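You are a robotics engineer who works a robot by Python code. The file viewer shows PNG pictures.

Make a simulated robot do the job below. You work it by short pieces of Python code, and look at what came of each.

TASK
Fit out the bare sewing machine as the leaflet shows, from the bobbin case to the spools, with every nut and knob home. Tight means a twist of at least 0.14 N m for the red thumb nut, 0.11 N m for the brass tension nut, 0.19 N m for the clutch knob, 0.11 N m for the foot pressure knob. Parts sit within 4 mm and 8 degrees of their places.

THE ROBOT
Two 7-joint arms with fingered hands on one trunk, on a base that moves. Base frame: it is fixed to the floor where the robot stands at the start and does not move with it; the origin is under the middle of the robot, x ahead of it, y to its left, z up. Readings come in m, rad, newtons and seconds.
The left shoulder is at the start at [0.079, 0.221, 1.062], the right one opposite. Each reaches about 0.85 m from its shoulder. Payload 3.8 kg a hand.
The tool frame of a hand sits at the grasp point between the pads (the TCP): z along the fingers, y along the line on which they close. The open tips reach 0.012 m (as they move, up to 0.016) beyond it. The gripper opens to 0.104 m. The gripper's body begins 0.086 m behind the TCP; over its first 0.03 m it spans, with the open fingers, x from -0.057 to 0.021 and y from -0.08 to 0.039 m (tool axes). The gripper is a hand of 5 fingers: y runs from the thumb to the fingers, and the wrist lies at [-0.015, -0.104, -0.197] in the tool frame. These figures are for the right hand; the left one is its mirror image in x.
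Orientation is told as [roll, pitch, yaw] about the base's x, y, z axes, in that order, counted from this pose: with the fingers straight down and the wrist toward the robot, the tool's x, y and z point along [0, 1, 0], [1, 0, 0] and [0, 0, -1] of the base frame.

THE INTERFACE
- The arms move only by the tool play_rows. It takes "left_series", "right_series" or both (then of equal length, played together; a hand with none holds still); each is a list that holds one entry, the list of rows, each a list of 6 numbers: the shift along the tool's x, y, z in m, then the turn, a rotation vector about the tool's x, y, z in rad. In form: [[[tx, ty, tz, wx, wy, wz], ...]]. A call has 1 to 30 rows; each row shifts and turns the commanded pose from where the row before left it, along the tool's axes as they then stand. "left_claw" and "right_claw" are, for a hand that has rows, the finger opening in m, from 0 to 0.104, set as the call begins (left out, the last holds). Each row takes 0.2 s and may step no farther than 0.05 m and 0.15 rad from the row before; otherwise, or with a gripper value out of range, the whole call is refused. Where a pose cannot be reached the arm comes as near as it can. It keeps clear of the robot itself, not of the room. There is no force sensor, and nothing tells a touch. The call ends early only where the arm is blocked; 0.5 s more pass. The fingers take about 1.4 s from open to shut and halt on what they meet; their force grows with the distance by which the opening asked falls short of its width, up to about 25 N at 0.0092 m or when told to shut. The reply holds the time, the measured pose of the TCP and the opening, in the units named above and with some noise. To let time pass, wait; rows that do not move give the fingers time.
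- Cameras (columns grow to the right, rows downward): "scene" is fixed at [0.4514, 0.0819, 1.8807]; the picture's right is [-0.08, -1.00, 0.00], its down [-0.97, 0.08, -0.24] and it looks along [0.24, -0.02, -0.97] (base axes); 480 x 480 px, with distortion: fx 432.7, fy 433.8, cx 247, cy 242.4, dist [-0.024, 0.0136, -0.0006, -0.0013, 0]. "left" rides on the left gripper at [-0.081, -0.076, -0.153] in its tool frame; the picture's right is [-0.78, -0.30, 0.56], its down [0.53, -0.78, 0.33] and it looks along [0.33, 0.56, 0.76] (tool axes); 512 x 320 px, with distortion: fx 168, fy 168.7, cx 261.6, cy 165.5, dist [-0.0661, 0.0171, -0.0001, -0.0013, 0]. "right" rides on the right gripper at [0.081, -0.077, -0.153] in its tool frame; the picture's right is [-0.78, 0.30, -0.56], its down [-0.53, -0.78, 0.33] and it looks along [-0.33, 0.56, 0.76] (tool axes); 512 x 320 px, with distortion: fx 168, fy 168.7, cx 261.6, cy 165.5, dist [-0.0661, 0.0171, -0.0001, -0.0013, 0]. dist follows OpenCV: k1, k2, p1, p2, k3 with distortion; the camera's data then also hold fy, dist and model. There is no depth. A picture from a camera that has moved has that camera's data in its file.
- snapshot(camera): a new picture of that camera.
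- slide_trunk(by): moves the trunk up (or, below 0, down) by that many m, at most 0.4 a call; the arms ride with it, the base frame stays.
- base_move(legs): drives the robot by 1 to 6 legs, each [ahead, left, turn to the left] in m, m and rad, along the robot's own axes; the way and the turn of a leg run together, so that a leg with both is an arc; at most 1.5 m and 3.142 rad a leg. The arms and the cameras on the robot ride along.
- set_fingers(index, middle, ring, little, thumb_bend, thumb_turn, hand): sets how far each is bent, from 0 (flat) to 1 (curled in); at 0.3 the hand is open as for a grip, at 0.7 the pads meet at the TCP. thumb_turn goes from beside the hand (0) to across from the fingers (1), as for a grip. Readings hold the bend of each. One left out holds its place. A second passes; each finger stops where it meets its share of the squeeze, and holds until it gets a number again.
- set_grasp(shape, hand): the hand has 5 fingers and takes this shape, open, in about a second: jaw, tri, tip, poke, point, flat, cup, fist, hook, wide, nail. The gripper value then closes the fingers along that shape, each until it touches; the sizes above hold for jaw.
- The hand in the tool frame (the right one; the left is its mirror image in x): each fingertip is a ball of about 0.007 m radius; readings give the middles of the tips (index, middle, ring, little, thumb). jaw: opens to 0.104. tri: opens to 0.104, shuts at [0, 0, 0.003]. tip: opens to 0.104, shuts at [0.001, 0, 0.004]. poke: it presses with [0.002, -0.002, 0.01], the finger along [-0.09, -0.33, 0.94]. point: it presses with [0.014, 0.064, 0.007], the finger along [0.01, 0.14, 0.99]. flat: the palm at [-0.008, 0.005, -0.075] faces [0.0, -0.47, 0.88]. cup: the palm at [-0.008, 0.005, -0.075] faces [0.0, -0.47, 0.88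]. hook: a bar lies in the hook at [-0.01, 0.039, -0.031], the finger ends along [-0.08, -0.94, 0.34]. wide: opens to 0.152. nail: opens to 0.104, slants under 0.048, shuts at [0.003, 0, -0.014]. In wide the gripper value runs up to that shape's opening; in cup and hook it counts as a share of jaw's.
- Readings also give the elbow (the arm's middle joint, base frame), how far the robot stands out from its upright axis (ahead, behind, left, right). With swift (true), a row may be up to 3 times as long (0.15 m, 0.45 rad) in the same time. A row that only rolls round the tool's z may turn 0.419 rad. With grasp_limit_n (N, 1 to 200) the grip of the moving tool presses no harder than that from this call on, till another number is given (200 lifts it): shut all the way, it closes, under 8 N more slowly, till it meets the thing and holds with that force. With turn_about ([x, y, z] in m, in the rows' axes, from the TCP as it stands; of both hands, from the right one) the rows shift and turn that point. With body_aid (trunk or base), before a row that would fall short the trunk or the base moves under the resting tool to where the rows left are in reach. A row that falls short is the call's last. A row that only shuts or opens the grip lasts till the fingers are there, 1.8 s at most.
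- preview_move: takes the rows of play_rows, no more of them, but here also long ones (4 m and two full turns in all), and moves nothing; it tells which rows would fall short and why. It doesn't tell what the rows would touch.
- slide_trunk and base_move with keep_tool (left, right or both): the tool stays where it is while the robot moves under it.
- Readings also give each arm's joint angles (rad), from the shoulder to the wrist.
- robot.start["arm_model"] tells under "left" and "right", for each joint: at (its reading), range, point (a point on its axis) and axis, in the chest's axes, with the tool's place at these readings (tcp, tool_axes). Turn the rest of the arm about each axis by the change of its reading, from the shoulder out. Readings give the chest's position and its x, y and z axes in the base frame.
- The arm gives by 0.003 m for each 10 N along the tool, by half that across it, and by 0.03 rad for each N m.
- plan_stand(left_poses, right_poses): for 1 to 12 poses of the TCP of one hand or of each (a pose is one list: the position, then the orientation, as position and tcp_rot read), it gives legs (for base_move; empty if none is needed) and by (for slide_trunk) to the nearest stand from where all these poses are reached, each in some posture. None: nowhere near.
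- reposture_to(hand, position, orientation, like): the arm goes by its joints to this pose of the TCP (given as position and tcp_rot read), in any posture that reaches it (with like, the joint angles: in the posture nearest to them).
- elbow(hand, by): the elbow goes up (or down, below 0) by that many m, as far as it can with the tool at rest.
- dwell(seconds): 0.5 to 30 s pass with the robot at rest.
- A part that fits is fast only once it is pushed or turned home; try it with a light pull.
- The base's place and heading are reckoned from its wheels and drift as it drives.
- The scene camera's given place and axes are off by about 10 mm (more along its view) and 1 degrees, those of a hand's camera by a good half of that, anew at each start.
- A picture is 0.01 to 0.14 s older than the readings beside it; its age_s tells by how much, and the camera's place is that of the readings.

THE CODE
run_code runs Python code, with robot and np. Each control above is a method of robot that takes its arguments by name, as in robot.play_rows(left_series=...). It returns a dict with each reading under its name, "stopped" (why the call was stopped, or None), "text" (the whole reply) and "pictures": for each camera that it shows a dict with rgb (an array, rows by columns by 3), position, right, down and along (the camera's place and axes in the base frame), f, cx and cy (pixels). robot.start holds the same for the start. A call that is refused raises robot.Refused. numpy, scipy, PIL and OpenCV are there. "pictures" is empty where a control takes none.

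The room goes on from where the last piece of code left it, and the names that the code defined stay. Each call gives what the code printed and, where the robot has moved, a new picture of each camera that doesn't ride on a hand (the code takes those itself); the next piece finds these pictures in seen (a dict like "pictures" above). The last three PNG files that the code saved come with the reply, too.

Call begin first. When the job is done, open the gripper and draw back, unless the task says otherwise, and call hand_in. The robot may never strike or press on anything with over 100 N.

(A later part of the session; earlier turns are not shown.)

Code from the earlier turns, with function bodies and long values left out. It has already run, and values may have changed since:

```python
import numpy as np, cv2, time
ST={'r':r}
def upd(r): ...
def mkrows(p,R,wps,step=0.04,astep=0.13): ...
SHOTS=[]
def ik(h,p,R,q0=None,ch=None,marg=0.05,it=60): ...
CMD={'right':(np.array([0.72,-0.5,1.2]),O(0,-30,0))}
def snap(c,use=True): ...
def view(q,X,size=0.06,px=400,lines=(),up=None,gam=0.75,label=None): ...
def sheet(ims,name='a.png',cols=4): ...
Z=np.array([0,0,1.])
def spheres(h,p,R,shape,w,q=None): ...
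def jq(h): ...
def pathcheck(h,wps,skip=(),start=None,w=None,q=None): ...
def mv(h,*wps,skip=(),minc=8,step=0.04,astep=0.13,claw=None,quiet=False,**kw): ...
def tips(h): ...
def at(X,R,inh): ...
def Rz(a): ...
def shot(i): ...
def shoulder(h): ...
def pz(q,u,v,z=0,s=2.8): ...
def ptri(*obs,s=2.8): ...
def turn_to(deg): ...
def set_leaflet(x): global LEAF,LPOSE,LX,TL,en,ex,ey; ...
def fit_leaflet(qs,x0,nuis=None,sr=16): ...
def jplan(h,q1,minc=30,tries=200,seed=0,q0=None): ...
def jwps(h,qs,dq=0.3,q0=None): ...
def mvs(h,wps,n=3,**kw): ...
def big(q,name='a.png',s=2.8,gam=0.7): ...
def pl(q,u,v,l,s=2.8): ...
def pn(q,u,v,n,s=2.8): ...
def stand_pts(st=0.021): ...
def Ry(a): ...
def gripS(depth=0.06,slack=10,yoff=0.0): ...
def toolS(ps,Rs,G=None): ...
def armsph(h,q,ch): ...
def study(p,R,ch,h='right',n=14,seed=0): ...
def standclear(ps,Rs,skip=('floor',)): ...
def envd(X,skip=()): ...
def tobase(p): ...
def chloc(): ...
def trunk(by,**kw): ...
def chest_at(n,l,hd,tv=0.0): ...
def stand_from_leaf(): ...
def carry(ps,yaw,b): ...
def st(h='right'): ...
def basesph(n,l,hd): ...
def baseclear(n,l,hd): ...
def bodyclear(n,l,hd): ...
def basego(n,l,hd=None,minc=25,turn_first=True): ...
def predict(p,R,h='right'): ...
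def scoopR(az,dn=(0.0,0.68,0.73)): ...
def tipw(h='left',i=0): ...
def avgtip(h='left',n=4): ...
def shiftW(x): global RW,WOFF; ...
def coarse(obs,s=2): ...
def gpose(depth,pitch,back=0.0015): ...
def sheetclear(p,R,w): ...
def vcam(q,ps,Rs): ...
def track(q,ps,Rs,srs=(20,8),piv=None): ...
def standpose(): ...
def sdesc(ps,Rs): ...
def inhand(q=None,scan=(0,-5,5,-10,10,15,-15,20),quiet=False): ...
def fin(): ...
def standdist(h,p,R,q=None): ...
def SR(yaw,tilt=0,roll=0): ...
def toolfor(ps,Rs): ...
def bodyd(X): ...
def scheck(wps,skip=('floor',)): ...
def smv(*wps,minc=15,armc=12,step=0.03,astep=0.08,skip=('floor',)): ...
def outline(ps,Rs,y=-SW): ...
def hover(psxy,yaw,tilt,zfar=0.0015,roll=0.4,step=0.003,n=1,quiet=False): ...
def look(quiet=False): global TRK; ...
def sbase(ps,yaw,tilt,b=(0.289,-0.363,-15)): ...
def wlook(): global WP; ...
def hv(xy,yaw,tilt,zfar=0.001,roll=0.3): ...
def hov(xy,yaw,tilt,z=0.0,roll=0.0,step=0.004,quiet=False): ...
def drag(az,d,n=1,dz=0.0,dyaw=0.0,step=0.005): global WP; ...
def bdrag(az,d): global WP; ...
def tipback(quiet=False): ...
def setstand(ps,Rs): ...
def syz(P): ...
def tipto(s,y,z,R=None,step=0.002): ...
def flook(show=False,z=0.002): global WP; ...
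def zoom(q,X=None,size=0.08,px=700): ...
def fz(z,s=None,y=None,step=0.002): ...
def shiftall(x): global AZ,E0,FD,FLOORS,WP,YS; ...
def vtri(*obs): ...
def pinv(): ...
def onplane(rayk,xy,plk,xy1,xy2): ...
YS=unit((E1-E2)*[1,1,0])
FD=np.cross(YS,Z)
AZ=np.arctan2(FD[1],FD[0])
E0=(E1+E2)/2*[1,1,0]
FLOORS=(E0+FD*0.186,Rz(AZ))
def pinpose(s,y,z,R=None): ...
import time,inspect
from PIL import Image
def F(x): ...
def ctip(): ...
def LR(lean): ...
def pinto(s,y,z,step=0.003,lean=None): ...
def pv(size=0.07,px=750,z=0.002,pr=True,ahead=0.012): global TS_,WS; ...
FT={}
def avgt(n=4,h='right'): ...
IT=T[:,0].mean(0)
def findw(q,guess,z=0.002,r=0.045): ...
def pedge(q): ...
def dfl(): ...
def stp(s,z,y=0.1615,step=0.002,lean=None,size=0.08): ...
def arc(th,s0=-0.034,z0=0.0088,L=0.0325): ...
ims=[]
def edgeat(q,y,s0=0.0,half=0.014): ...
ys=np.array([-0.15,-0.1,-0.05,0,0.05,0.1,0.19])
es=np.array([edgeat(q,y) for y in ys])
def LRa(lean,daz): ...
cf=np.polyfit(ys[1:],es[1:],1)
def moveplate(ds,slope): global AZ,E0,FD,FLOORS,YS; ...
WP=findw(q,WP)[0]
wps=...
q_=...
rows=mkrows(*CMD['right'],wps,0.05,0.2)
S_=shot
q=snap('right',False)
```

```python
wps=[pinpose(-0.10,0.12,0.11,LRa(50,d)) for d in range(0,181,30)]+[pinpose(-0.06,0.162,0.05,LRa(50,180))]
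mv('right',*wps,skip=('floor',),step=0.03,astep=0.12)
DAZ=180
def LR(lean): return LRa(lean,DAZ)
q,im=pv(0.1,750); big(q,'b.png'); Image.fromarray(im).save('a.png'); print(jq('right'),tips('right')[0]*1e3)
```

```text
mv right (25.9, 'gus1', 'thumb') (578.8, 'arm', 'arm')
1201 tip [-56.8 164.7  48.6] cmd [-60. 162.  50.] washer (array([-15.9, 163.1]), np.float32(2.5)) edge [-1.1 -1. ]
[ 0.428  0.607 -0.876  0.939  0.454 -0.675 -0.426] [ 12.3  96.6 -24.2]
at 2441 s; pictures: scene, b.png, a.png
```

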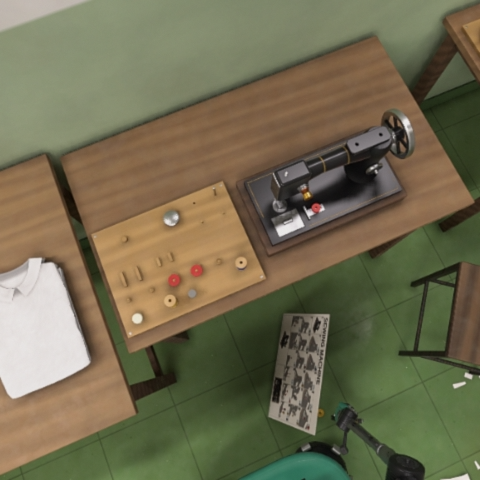

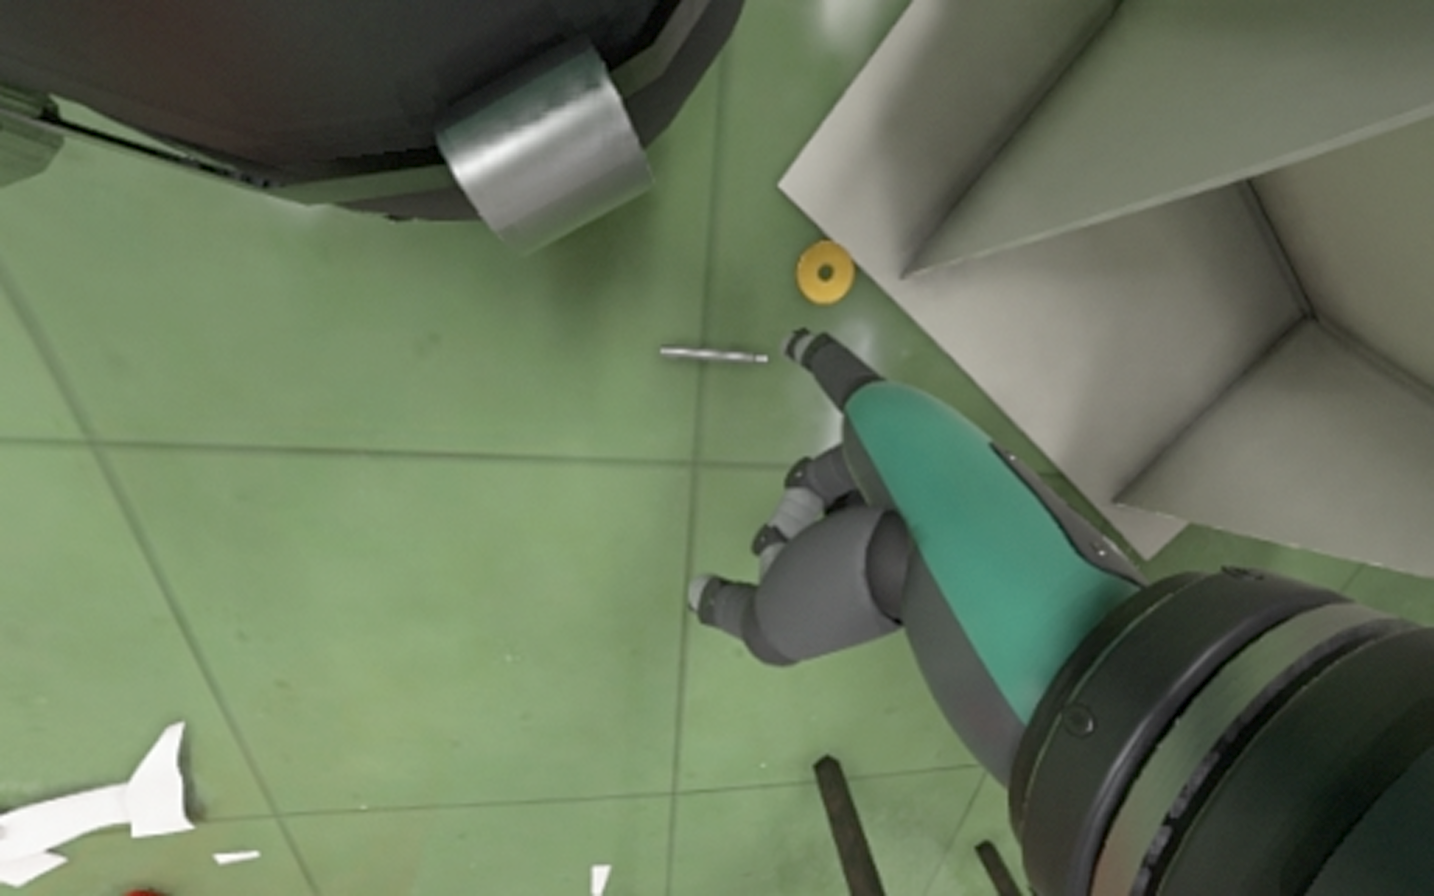

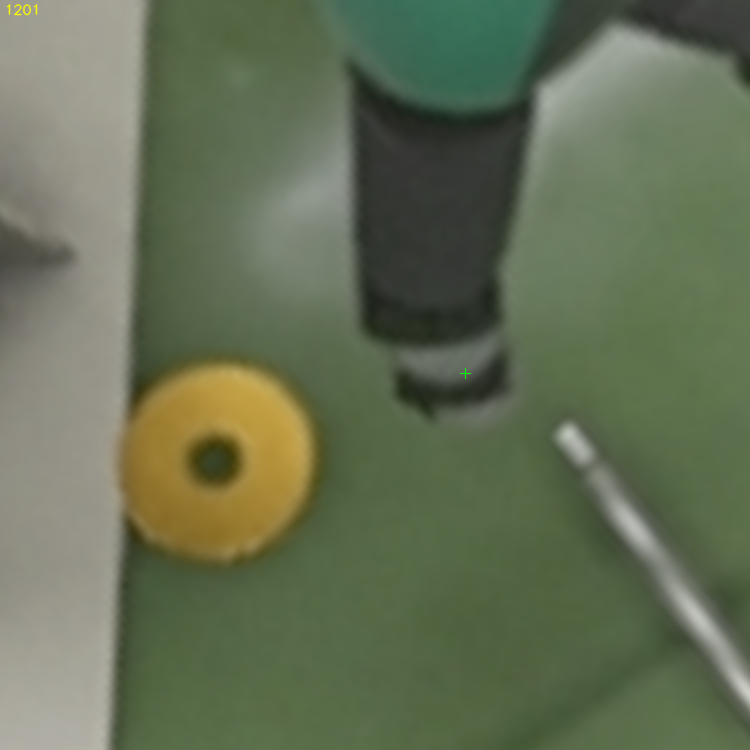

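```python
X=ptri((S_(1166),940,822),(S_(1167),795,828),(S_(1200),878,805),(S_(1201),545,148)); print('hub',X,syz(X),'cam',q['position'],syz(shoulder('right')))
def LRa(lean,daz,roll=0.0):
    a=np.radians(lean); r=np.radians(roll); return scoopR(AZ+np.radians(daz),(np.sin(r),np.sin(a)*np.cos(r),np.cos(a)*np.cos(r)))
MT=FT[0.0][1]
for nm,T_ in (('index',IT),('middle',MT)):
  for lean in (43,38,33):
    for roll in (0,6,12,-6,-12):
        R=LRa(lean,180,roll); p=at(E0+FD*-0.042+YS*0.162+Z*0.008,R,T_); q_,e=ik('right',p,R,jq('right'),marg=0.0); c=p+R@[0.087,-0.085,-0.165]
        print(nm,lean,roll,round(e,4),q_.round(2),'cam-hub %.0f'%(1e3*np.linalg.norm(c-X)))
```

```text
hub [ 0.0324 -0.2326  0.1879] [-0.0517  0.2285  0.1879] cam [ 0.0197 -0.2405  0.2668] [-0.02    0.2977  0.8698]
index 43 0 0.0002 [ 0.61  0.34 -0.9   0.3   0.96 -0.32 -1.04] cam-hub 55
index 43 6 0.0 [ 0.52  0.42 -0.93  0.52  0.42 -0.28 -0.52] cam-hub 59
index 43 12 0.0 [ 0.43  0.4  -0.77  0.57 -0.14 -0.24 -0.2 ] cam-hub 72
index 43 -6 0.0257 [ 0.69  0.42 -1.45  0.36  1.63 -0.36 -1.07] cam-hub 59
index 43 -12 0.0537 [ 0.65  0.47 -1.3   0.43  1.64 -0.5  -1.11] cam-hub 70
index 38 0 0.0047 [ 0.63  0.32 -0.91  0.19  1.55 -0.26 -1.62] cam-hub 64
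index 38 6 0.0002 [ 0.61  0.41 -1.31  0.36  1.24 -0.08 -0.99] cam-hub 69
index 38 12 0.0001 [ 0.46  0.38 -0.78  0.44  0.06 -0.07 -0.37] cam-hub 81
index 38 -6 0.0458 [ 0.6   0.41 -1.12  0.36  1.65 -0.37 -1.4 ] cam-hub 66
index 38 -12 0.0578 [ 0.59  0.54 -1.23  0.54  1.73 -0.44 -1.25] cam-hub 74
index 33 0 0.0408 [ 0.53  0.34 -0.67  0.3   1.64 -0.3  -1.9 ] cam-hub 76
index 33 6 0.0065 [ 0.72  0.33 -2.32  0.19  1.13  0.21  0.11] cam-hub 81
index 33 12 0.0039 [ 0.59  0.33 -1.31  0.19  0.53  0.17 -0.33] cam-hub 92
index 33 -6 0.0615 [ 0.61  0.3  -0.77  0.1   1.85 -0.45 -1.98] cam-hub 76
index 33 -12 0.0802 [ 0.65  0.28 -0.73  0.03  1.77 -0.58 -1.9 ] cam-hub 82
middle 43 0 0.0001 [ 0.47  0.48 -0.91  0.65  0.64 -0.4  -0.63] cam-hub 72
middle 43 6 0.0 [ 0.41  0.48 -0.88  0.7   0.23 -0.34 -0.35] cam-hub 81
middle 43 12 0.0 [ 0.33  0.43 -0.73  0.69 -0.25 -0.28 -0.12] cam-hub 95
middle 43 -6 0.0 [ 0.54  0.44 -0.87  0.5   0.98 -0.47 -0.94] cam-hub 70
middle 43 -12 0.0057 [ 0.69  0.3  -0.85  0.12  1.39 -0.53 -1.37] cam-hub 76
middle 38 0 0.0001 [ 0.51  0.49 -1.04  0.54  1.06 -0.25 -0.95] cam-hub 80
middle 38 6 0.0 [ 0.44  0.48 -0.96  0.6   0.48 -0.18 -0.51] cam-hub 89
middle 38 12 0.0001 [ 0.34  0.4  -0.66  0.59 -0.14 -0.11 -0.27] cam-hub 103
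middle 38 -6 0.0001 [ 0.57  0.4  -0.87  0.35  1.39 -0.39 -1.38] cam-hub 77
middle 38 -12 0.0233 [ 0.67  0.3  -0.93  0.08  1.74 -0.52 -1.65] cam-hub 80
middle 33 0 0.0002 [ 0.54  0.38 -0.9   0.29  1.91 -0.25 -1.96] cam-hub 90
middle 33 6 0.0001 [ 0.63  0.46 -1.65  0.42  0.96  0.09 -0.37] cam-hub 99
middle 33 12 0.0001 [ 0.43  0.39 -0.84  0.38  0.17  0.09 -0.4 ] cam-hub 112
middle 33 -6 0.0131 [ 0.54  0.39 -0.79  0.3   1.69 -0.39 -1.77] cam-hub 87
middle 33 -12 0.0456 [ 0.64  0.29 -0.73  0.05  1.79 -0.56 -1.91] cam-hub 89
at 2441 s; pictures: none, as the robot has not moved
```

```python
upd(robot.set_fingers(index=0.8,middle=0.0,hand='right')); upd(robot.dwell(seconds=2.0)); print(ST['r']['right_bend'],tips('right')[1]*1e3,MT*1e3)
FI=1; IT=(tips('right')[1]+MT)/2; PINB=IT.copy()
def dfl(): d=CMD['right'][1]@(tips('right')[FI]-IT); return np.array([d@FD,d@YS,d[2]])
ROLL=3
def LR(lean): return LRa(lean,DAZ,ROLL)
def pv(size=0.07,px=750,z=0.002,pr=True,ahead=0.012):
    global WS,TS_
    q=snap('right',False); tip=q['vp']+q['vR']@PINB; f=findw(q,WP,z); e=pedge(q); WS=None if f is None else syz(f[0])-e; TS_=syz(tip)-e
    if pr: print(q['id'],'tip',(TS_*1e3).round(1),'cmd',(ctip()*1e3).round(1),'washer',None if f is None else ((WS[:2]*1e3).round(1),round(float(f[1])*1e3,1)),'edge %.1f'%(e[0]*1e3),'defl',(dfl()*1e3).round(1),'q4 %.2f'%jq('right')[3])
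    return q,view(q,tip+FD*ahead,size,px,[tip],up=-YS,gam=0.8)
def stp(s,z,y=0.1615,step=0.002,lean=None,size=0.08):
    pinto(s,y,z,step,lean); q,im=pv(size,500); ims.append(im); return q
ims=[]; pinto(-0.05,0.160,0.035,0.006,lean=37); q,im=pv(0.1,750); big(q,'b.png'); Image.fromarray(im).save('a.png'); print(jq('right'))
```

```text
[0.8, 0.02, 0.85, 0.9, 0.63, 1.0] [-10.9 103.  -16.9] [-11.7 105.6 -19.3]
1202 tip [-47.4 162.7  32.5] cmd [-50. 160.  35.] washer (array([-15.9, 164.9]), 2.2) edge -1.1 defl [2.1 0.1 0. ] q4 0.85
[ 0.367  0.625 -0.916  0.855  0.592 -0.3   -0.562]
at 2447 s; pictures: scene, b.png, a.png
```

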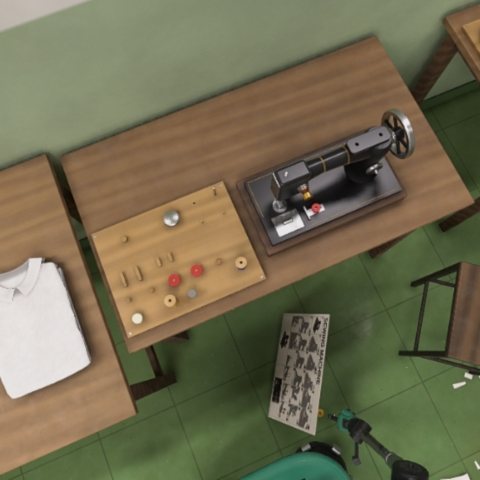

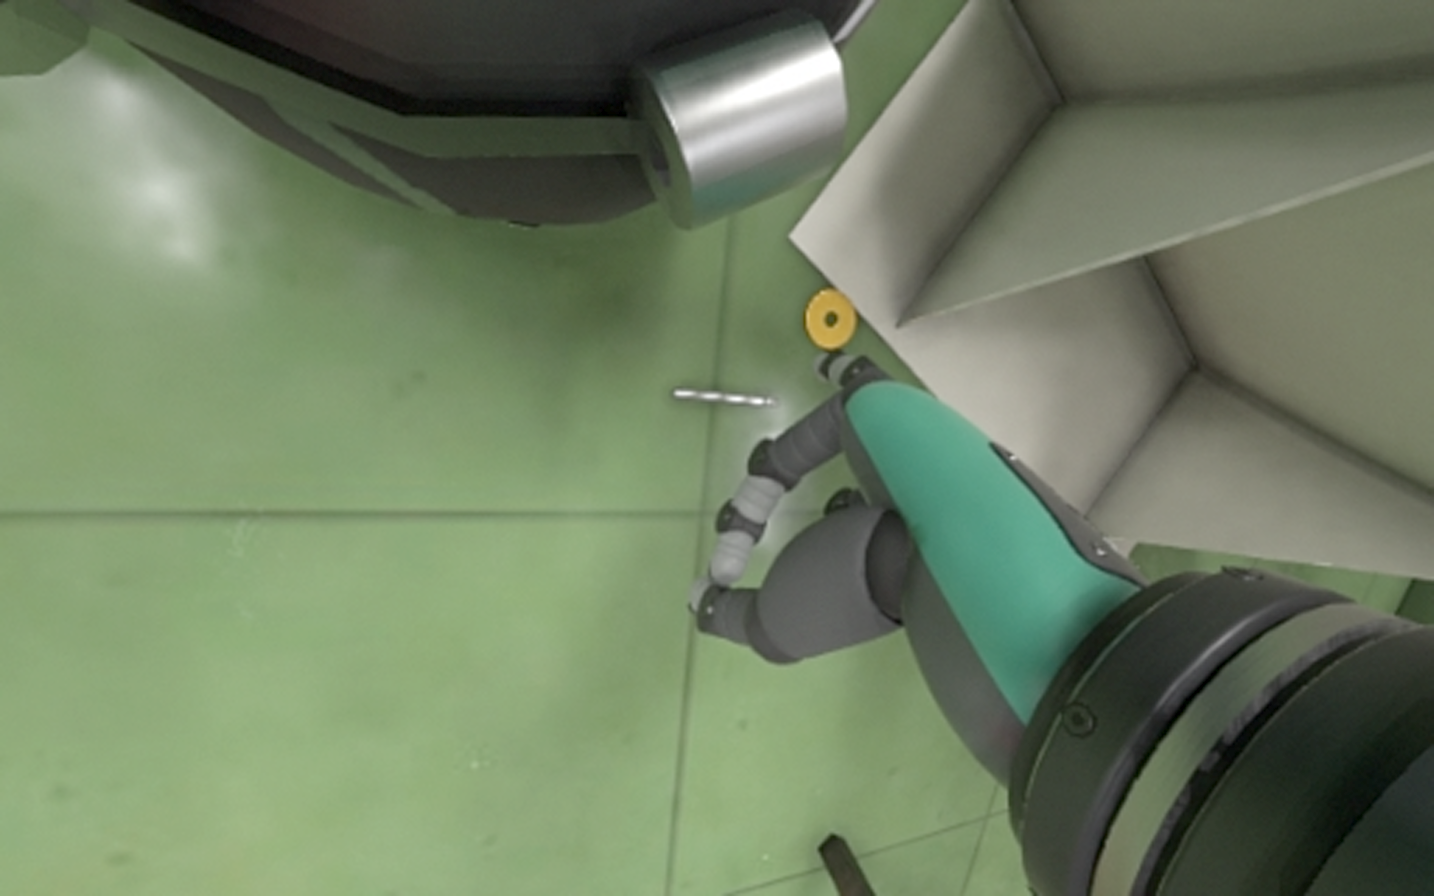

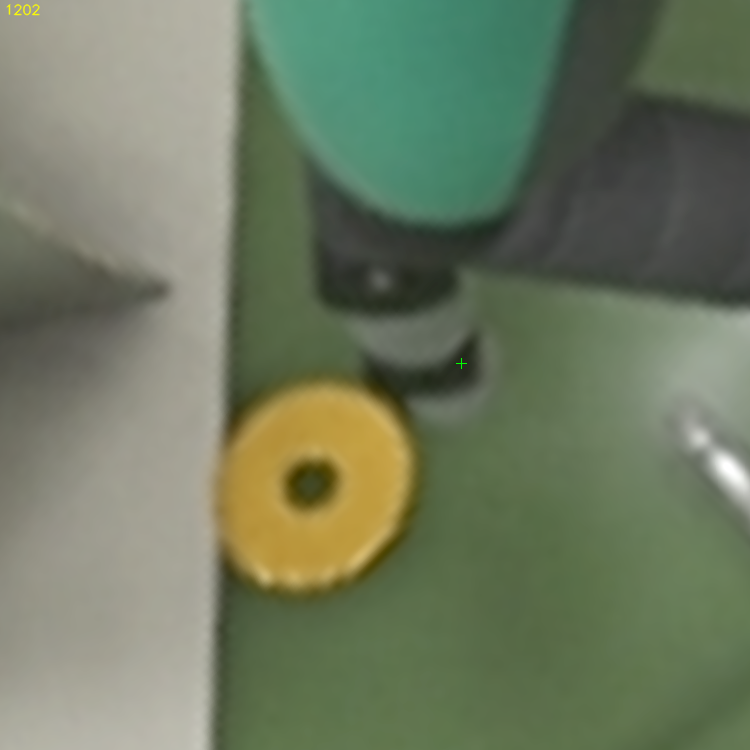

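```python
ims=[]; IT=tips('right')[1].copy(); PINB=IT.copy()
stp(-0.049,0.018,0.162,0.004); stp(-0.049,0.0125,0.162,0.002)
dz=TS_[2]-ctip()[2]; print('dz',dz)
stp(-0.049,0.0088-dz,0.162,0.001); stp(-0.045,0.0088-dz,0.162,0.001)
sheet(ims,'a.png',2)
```

```text
1203 tip [-44.8 164.4  15.6] cmd [-49. 162.  18.] washer (array([-15.9, 164. ]), 2.2) edge -0.6 defl [0. 0. 0.] q4 0.68
1204 tip [-45.1 165.3  10.2] cmd [-49.  162.   12.5] washer (array([-15.7, 164.4]), 2.2) edge -1.1 defl [0. 0. 0.] q4 0.60
dz -0.002301028882816372
1205 tip [-46.4 164.3   9.5] cmd [-49.  162.   11.1] washer (array([-15.9, 163.2]), 2.5) edge -1.9 defl [0. 0. 0.] q4 0.58
1206 tip [-42.  164.1   9.6] cmd [-45.  162.   11.1] washer (array([-15.6, 163.2]), 2.1) edge -2.1 defl [0. 0. 0.] q4 0.59
at 2451 s; pictures: scene, a.png
```

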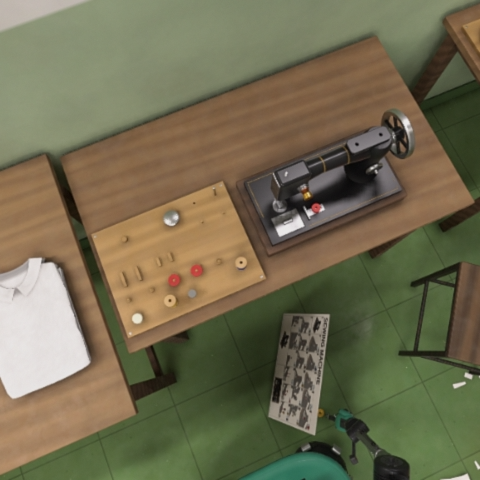

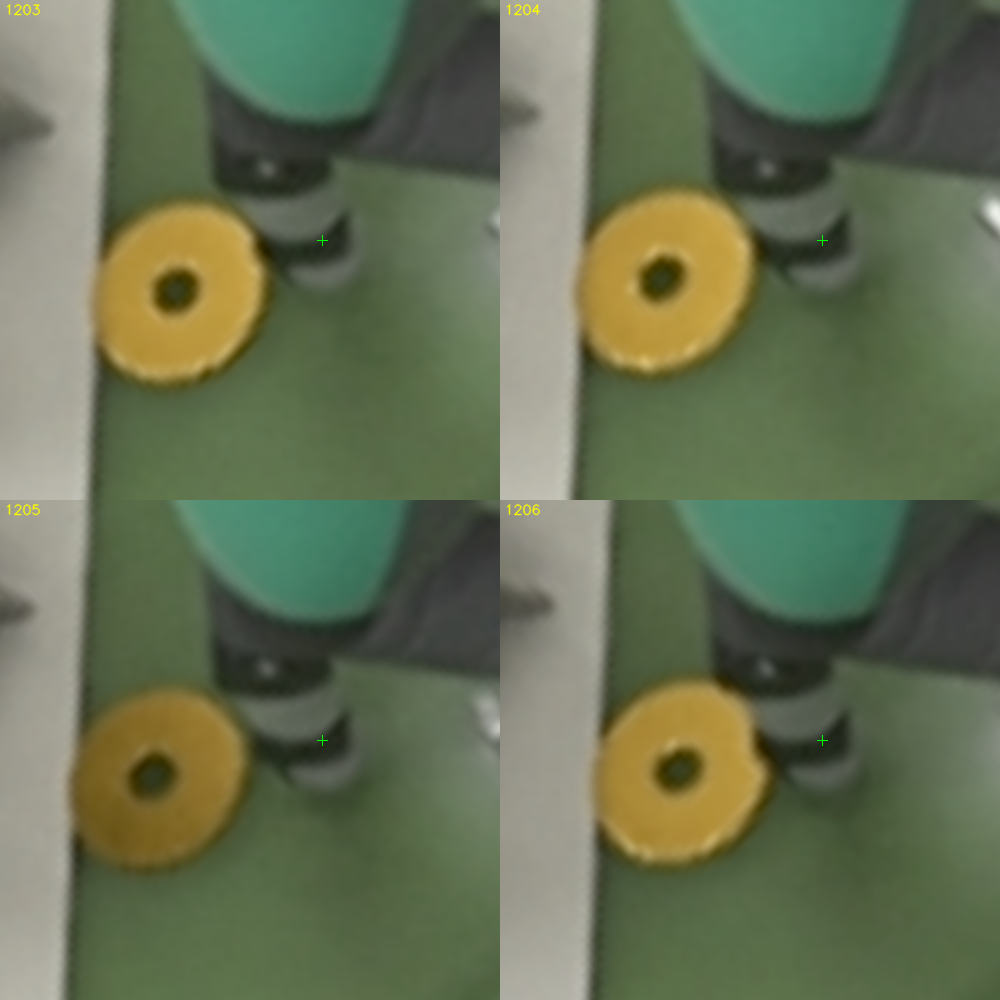

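```python
ims=[]; zc=0.0103
for s in (-0.044,-0.041,-0.038,-0.035):
    stp(s,zc,0.162,0.001,size=0.06)
sheet(ims,'a.png',2)
```

```text
1207 tip [-41.3 164.1   9.1] cmd [-44.  162.   10.3] washer (array([-15.4, 162.8]), 2.3) edge -2.1 defl [0. 0. 0.] q4 0.59
1208 tip [-38.  164.6   8.4] cmd [-41.  162.   10.3] washer (array([-15.1, 163.7]), 2.1) edge -1.9 defl [0. 0. 0.] q4 0.58
1209 tip [-35.2 166.    7.6] cmd [-38.  162.   10.3] washer (array([-14.7, 165.7]), 1.9) edge -1.1 defl [0. 0. 0.] q4 0.59
1210 tip [-38.4 166.3   8.1] cmd [-35.  162.   10.3] washer (array([-15.4, 165.5]), 2.2) edge 3.9 defl [ 2.  -0.2 -0.1] q4 0.59
at 2455 s; pictures: scene, a.png
```

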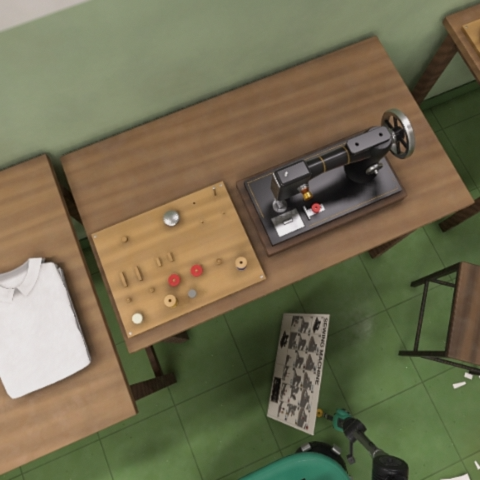

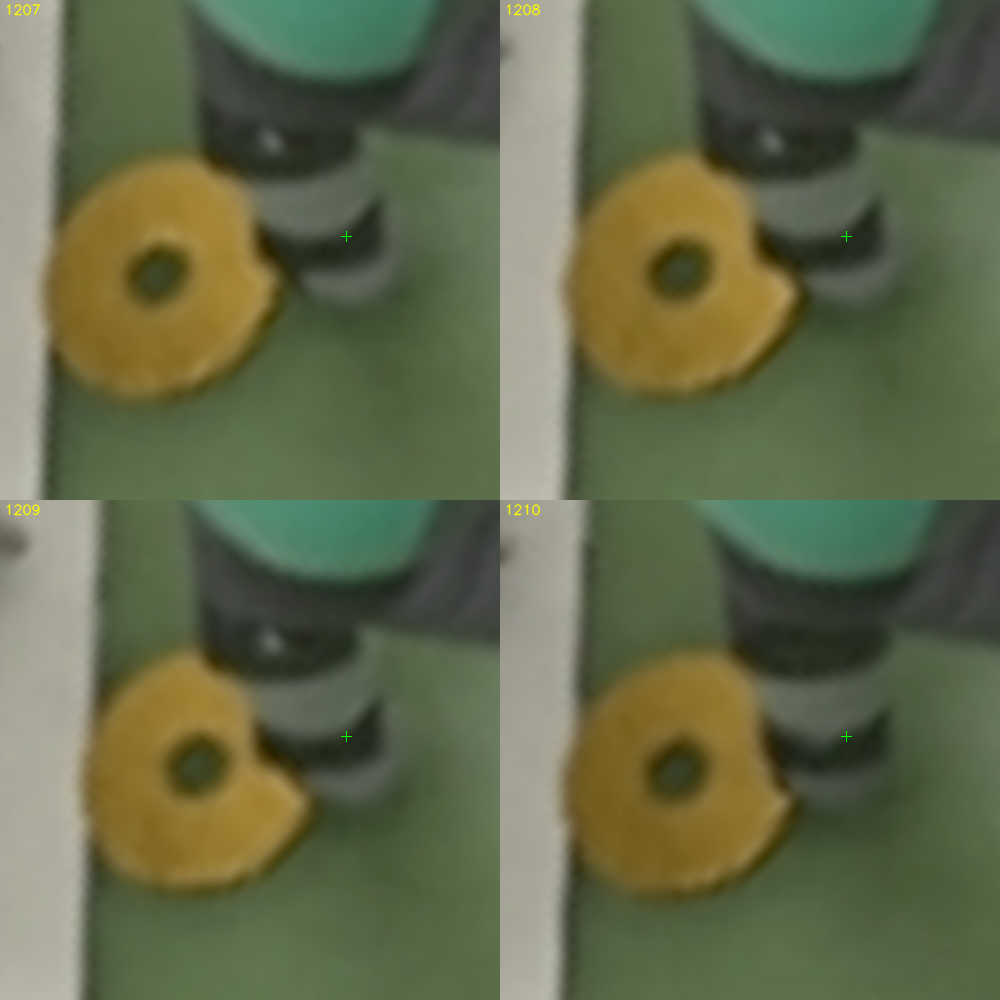

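```python
ims=[]
stp(-0.047,0.0110,0.163,0.002,size=0.06)
q=snap('right',False); ys=np.array([-0.1,-0.05,0,0.05,0.19,0.2]); print([round(edgeat(q,y)*1e3,1) for y in ys])
for zc in (0.0095,0.0087):
    stp(-0.047,zc,0.163,0.001,size=0.06); stp(-0.043,zc,0.163,0.001,size=0.06)
    if np.abs(dfl()[0])>0.002: break
    pinto(-0.047,0.163,zc,0.002)
sheet(ims,'a.png',3)
```

```text
1211 tip [-49.5 165.6   8.7] cmd [-47. 163.  11.] washer (array([-16. , 165.8]), 2.4) edge 4.9 defl [-0.1  0.5 -0.1] q4 0.59
[np.float64(-6.1), np.float64(-2.6), np.float64(3.9), np.float64(2.4), np.float64(4.9), np.float64(4.9)]
1213 tip [-50.  165.1   7.8] cmd [-47.  163.    9.5] washer (array([-16.2, 164.6]), 2.4) edge 4.1 defl [-0.1  0.5 -0.1] q4 0.56
1214 tip [-45.9 166.5   6.4] cmd [-43.  163.    9.5] washer (array([-15.8, 166.2]), 2.2) edge 4.4 defl [2.7 0.8 1.3] q4 0.56
at 2458 s; pictures: scene, a.png
```

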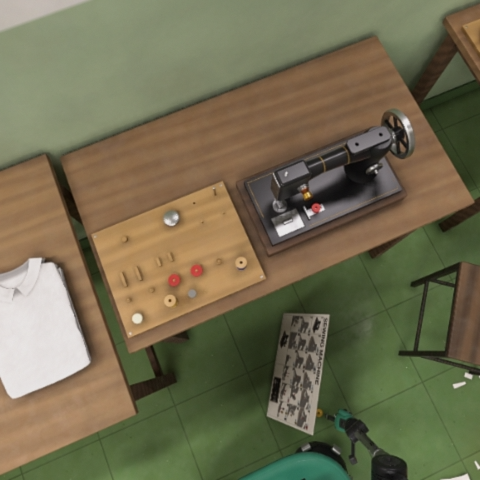

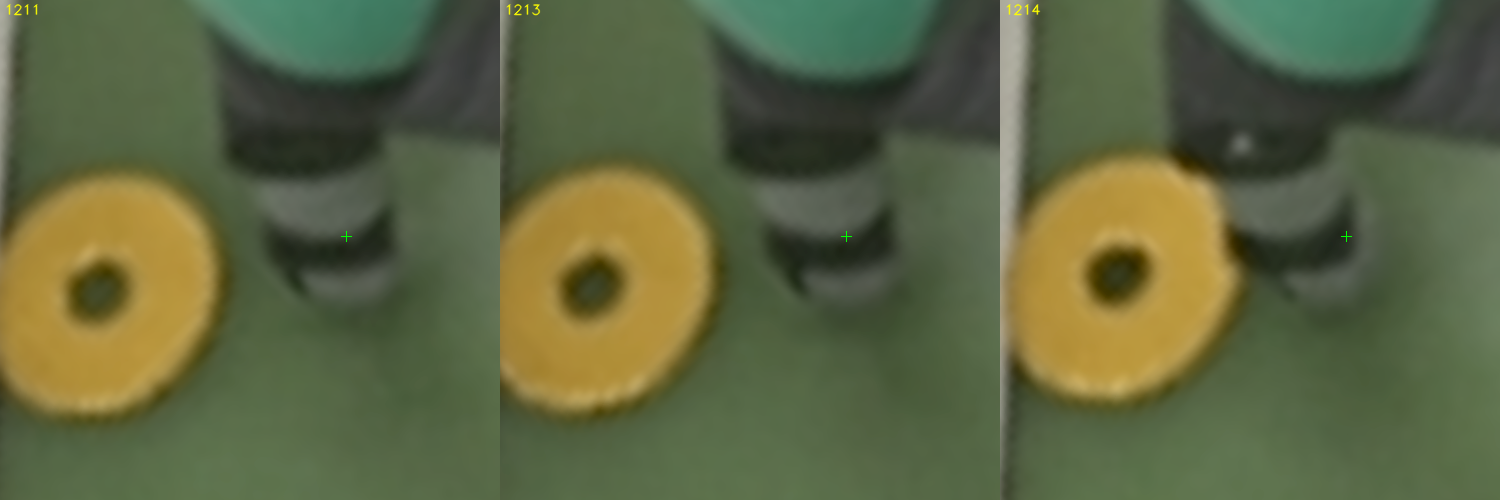

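```python
ims=[]; zc=0.0095
for s in (-0.040,-0.0375,-0.035,-0.0325):
    stp(s,zc,0.163,0.001,size=0.06)
    if pedge(shot(len(SHOTS)-1) if False else snap('right',False))[0]>0.0062: break
sheet(ims,'a.png',2)
```

```text
1215 tip [-44.3 166.4   7.1] cmd [-40.  163.    9.5] washer (array([-16.5, 165.4]), 2.4) edge 5.6 defl [0.2 0.1 0.8] q4 0.57
1217 tip [-40.  166.1   8. ] cmd [-37.5 163.    9.5] washer (array([-15.8, 165.3]), 2.2) edge 5.6 defl [0.2 0.1 0.8] q4 0.59
1219 tip [-38.4 166.7   7.7] cmd [-35.  163.    9.5] washer (array([-15.4, 166. ]), 2.1) edge 5.4 defl [0.2 0.1 0.8] q4 0.59
1221 tip [-35.6 166.8   6.6] cmd [-32.5 163.    9.5] washer (array([-15. , 166.6]), 1.8) edge 5.1 defl [0.2 0.1 0.8] q4 0.58
at 2462 s; pictures: scene, a.png
```

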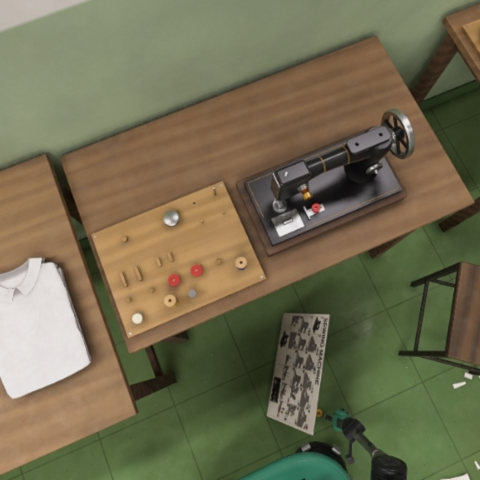

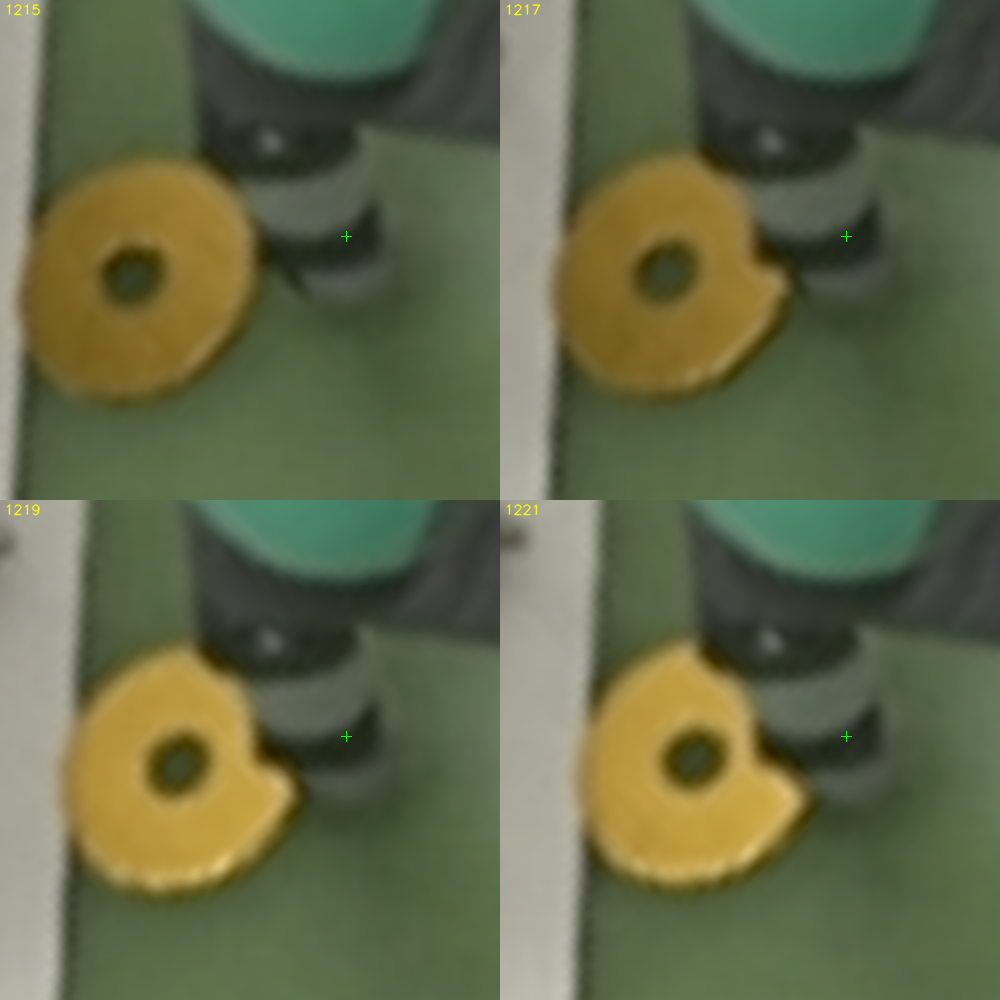

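```python
ims=[]
pinto(-0.046,0.162,0.0095,0.003)
for zc in (0.0085,0.0077,0.0069,0.0061):
    pinto(-0.046,0.162,zc,0.001); d0=dfl()[0]; stp(-0.041,zc,0.162,0.001,size=0.06)
    if dfl()[0]-d0<-0.003: break
    pinto(-0.046,0.162,zc,0.002); print('  back',(dfl()*1e3).round(1))
sheet(ims,'a.png',2)
```

```text
1223 tip [-43.  165.9   6.9] cmd [-41.  162.    8.5] washer (array([-16.1, 165.1]), 2.4) edge 4.9 defl [2.3 0.5 1. ] q4 0.56
  back [ 6.1 -0.1  0.6]
1224 tip [-40.8 165.7   6.8] cmd [-41.  162.    7.7] washer (array([-16.2, 165.4]), 2.1) edge 5.4 defl [-2.5 -0.3 -0.3] q4 0.55
at 2468 s; pictures: scene, a.png
```

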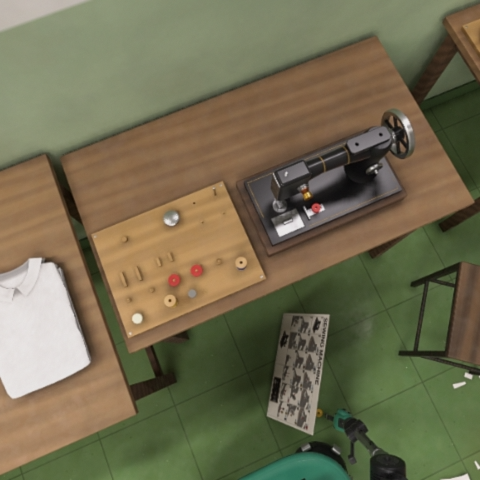

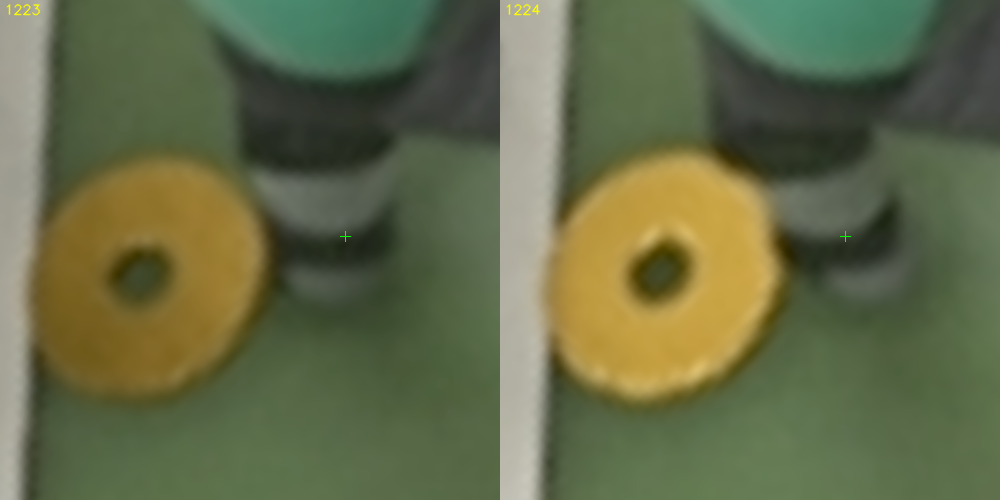

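```python
ims=[]; zc=0.0081
for s in (-0.038,-0.0355,-0.033,-0.0305,-0.028,-0.0255):
    q=stp(s,zc,0.162,0.001,size=0.06)
    if pedge(q)[0]>0.0068: break
sheet(ims,'a.png',3)
```

```text
1225 tip [-41.  166.7   5.9] cmd [-38.  162.    8.1] washer (array([-15.7, 165.8]), 2.3) edge 4.6 defl [4.6 1.2 1.7] q4 0.56
1226 tip [-41. 166.   8.] cmd [-35.5 162.    8.1] washer (array([-16.9, 164.8]), 2.1) edge 8.9 defl [-5.9  1.4 -1. ] q4 0.58
at 2471 s; pictures: scene, a.png
```

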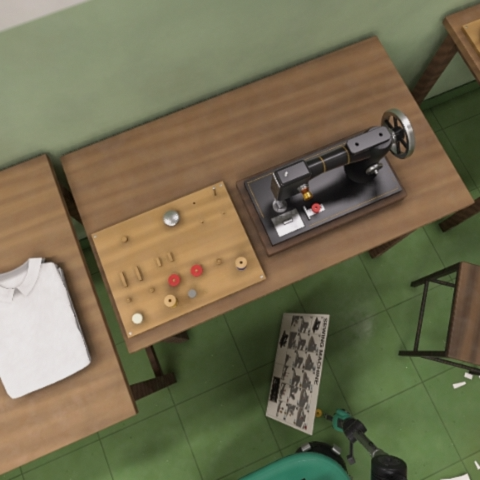

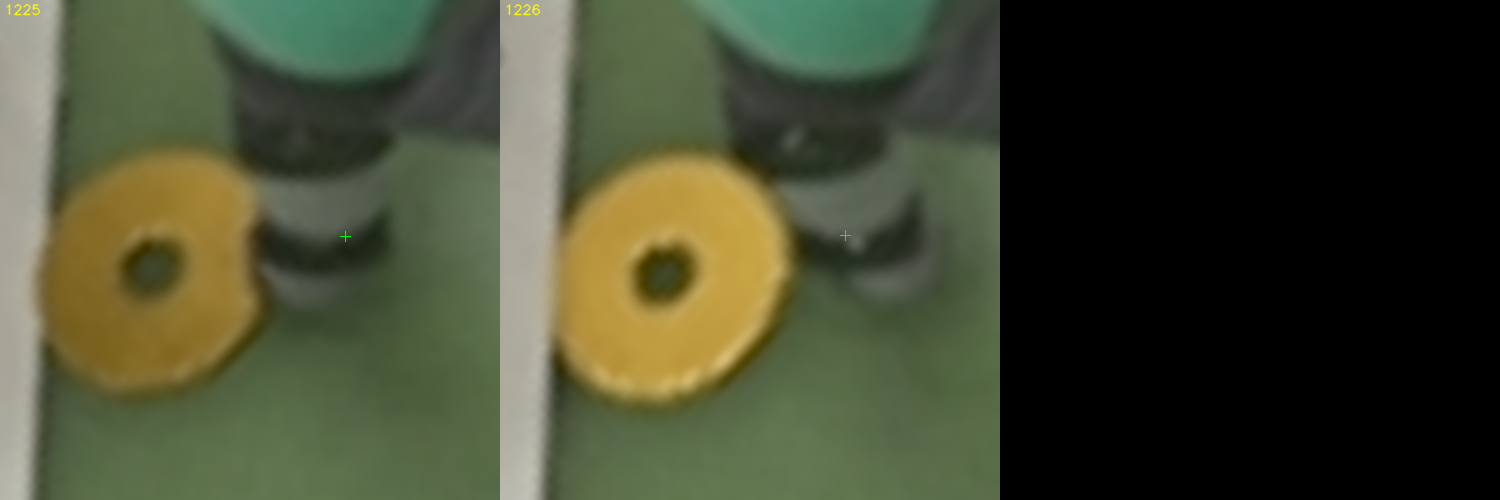

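```python
ims=[]
pinto(-0.038,0.162,0.012,0.002); pinto(-0.045,0.162,0.016,0.003)
q=snap('right',False); ys=np.array([-0.02,0.03,0.08,0.185,0.2]); es=np.array([edgeat(q,y,0.006) for y in ys]); print(es*1e3)
moveplate(pedge(q)[0]-0.18*0.022,0.022); q=snap('right',False); print([round(edgeat(q,y)*1e3,1) for y in ys]); WP=findw(q,WP)[0]; print(syz(WP))
ROLL=1
pinto(-0.052,0.162,0.016,0.003,lean=44); upd(robot.set_fingers(middle=0.04,hand='right')); upd(robot.set_fingers(middle=0.0,hand='right'))
stp(-0.048,0.013,0.162,size=0.06)
for zc in (0.0108,0.0101,0.0094,0.0087):
    pinto(-0.048,0.162,zc,0.001); d0=dfl()[0]; stp(-0.053,zc,0.162,0.001,size=0.06)
    if dfl()[0]-d0>0.0028: break
    pinto(-0.053,0.162,zc+0.002,0.002); pinto(-0.048,0.162,zc+0.002,0.003)
sheet(ims,'a.png',3)
```

```text
[9.875 4.625 5.625 8.375 8.625]
[np.float64(5.6), np.float64(-0.9), np.float64(-0.9), np.float64(-0.4), np.float64(-0.4)]
[-0.0162  0.1642  0.002 ]
1229 tip [-45.4 166.1   9.7] cmd [-48. 162.  13.] washer (array([-15.7, 165.9]), 2.2) edge -0.4 defl [-0.1  0.3 -0.7] q4 0.73
1230 tip [-50.  166.7   7.9] cmd [-53.  162.   10.8] washer (array([-16.1, 167. ]), 2.5) edge -0.1 defl [-0.1  0.3 -0.7] q4 0.69
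1231 tip [-49.6 166.    7.3] cmd [-53.  162.   10.1] washer (array([-15.8, 165.2]), 2.4) edge -0.4 defl [-0.1  0.3 -0.7] q4 0.69
1232 tip [-50.4 166.5   7.1] cmd [-53.  162.    9.4] washer (array([-16.2, 166.3]), 2.4) edge -0.1 defl [1.6 0.2 0.8] q4 0.68
1233 tip [-49.2 166.2   6.4] cmd [-53.  162.    8.7] washer (array([-15.9, 166. ]), 2.4) edge -0.9 defl [-0.9  1.7 -0.4] q4 0.67
at 2493 s; pictures: scene, a.png
```

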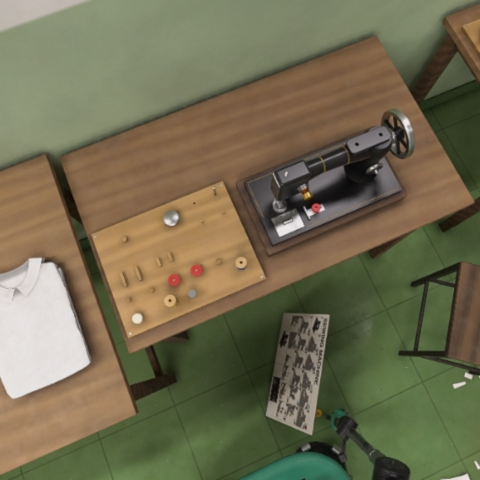

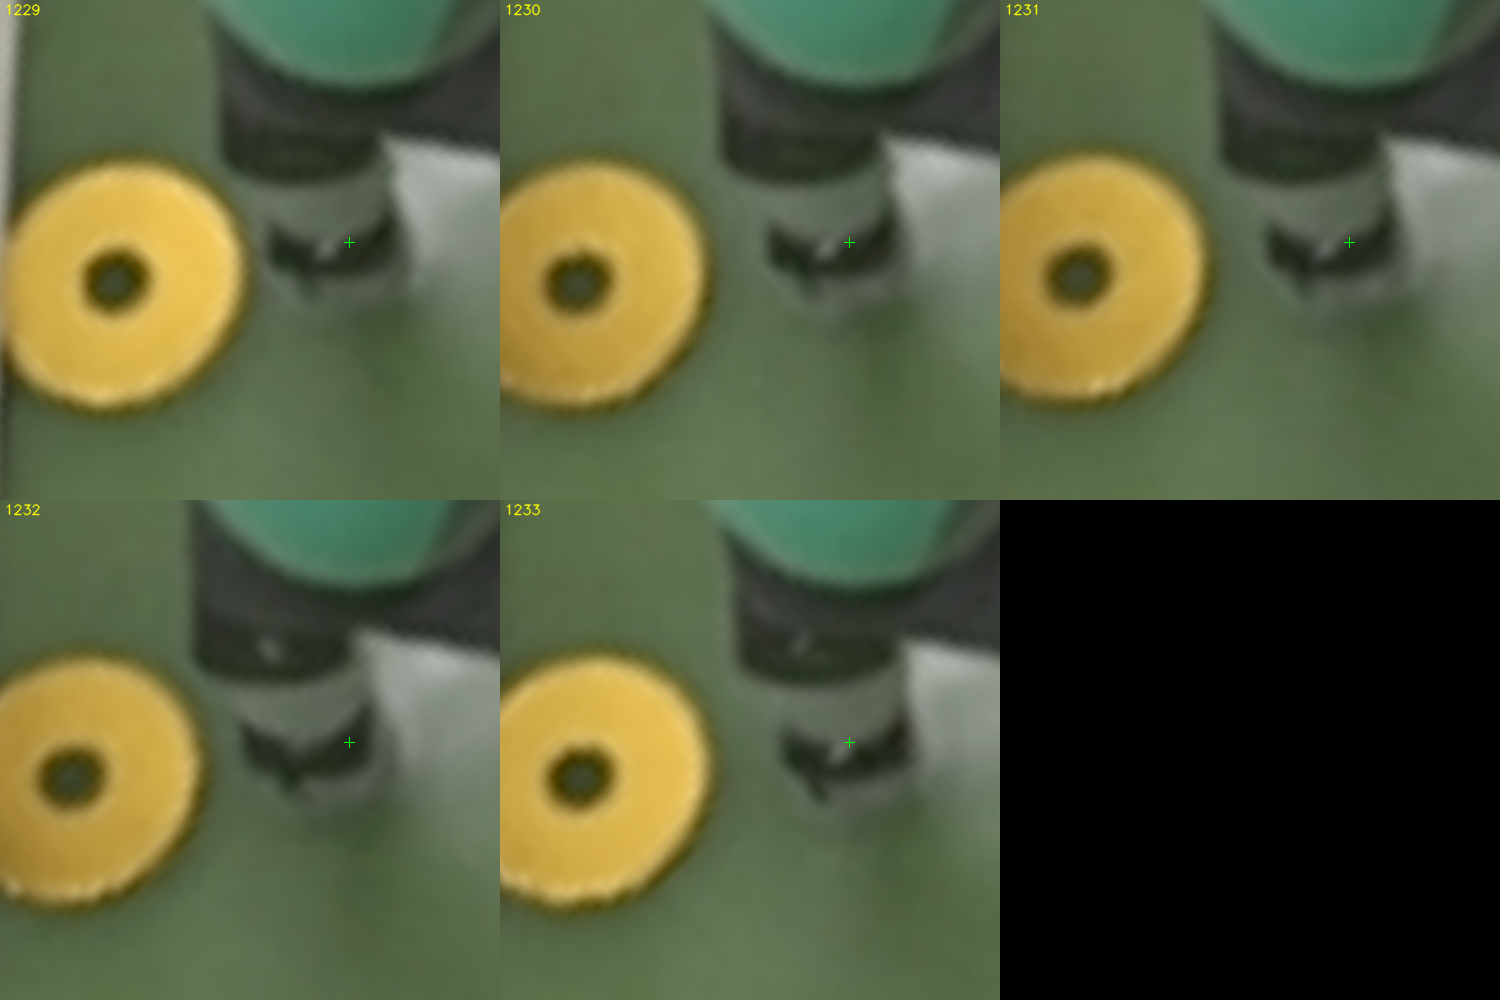

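```python
ims=[]; zc=0.0097
pinto(-0.052,0.162,0.012,0.002); pinto(-0.050,0.162,zc,0.001)
for s in (-0.044,-0.0415,-0.039,-0.0365,-0.034):
    q=stp(s,zc,0.162,0.001,size=0.06); print('    gap %.1f'%((WS[0]-0.0163-TS_[0]-dfl()[0])*1e3))
    if pedge(q)[0]>0.0012: break
sheet(ims,'a.png',3)
```

```text
1234 tip [-41.9 166.4   7.1] cmd [-44.  162.    9.7] washer (array([-15.7, 166.3]), 2.0) edge -0.6 defl [ 0.7 -0.2  0.7] q4 0.69
    gap 9.2
1235 tip [-39.8 166.1   6.9] cmd [-41.5 162.    9.7] washer (array([-15.7, 166.3]), 2.0) edge -0.6 defl [ 0.5 -0.1 -0.3] q4 0.68
    gap 7.2
1236 tip [-36.3 165.9   6.4] cmd [-39.  162.    9.7] washer (array([-15.3, 166.6]), 2.1) edge -0.6 defl [ 0.5 -0.1 -0.3] q4 0.69
    gap 4.2
1237 tip [-36.6 166.4   6.9] cmd [-36.5 162.    9.7] washer (array([-14.6, 167.4]), 2.0) edge 2.4 defl [ 2.2  1.3 -0.3] q4 0.70
    gap 3.5
at 2499 s; pictures: scene, a.png
```

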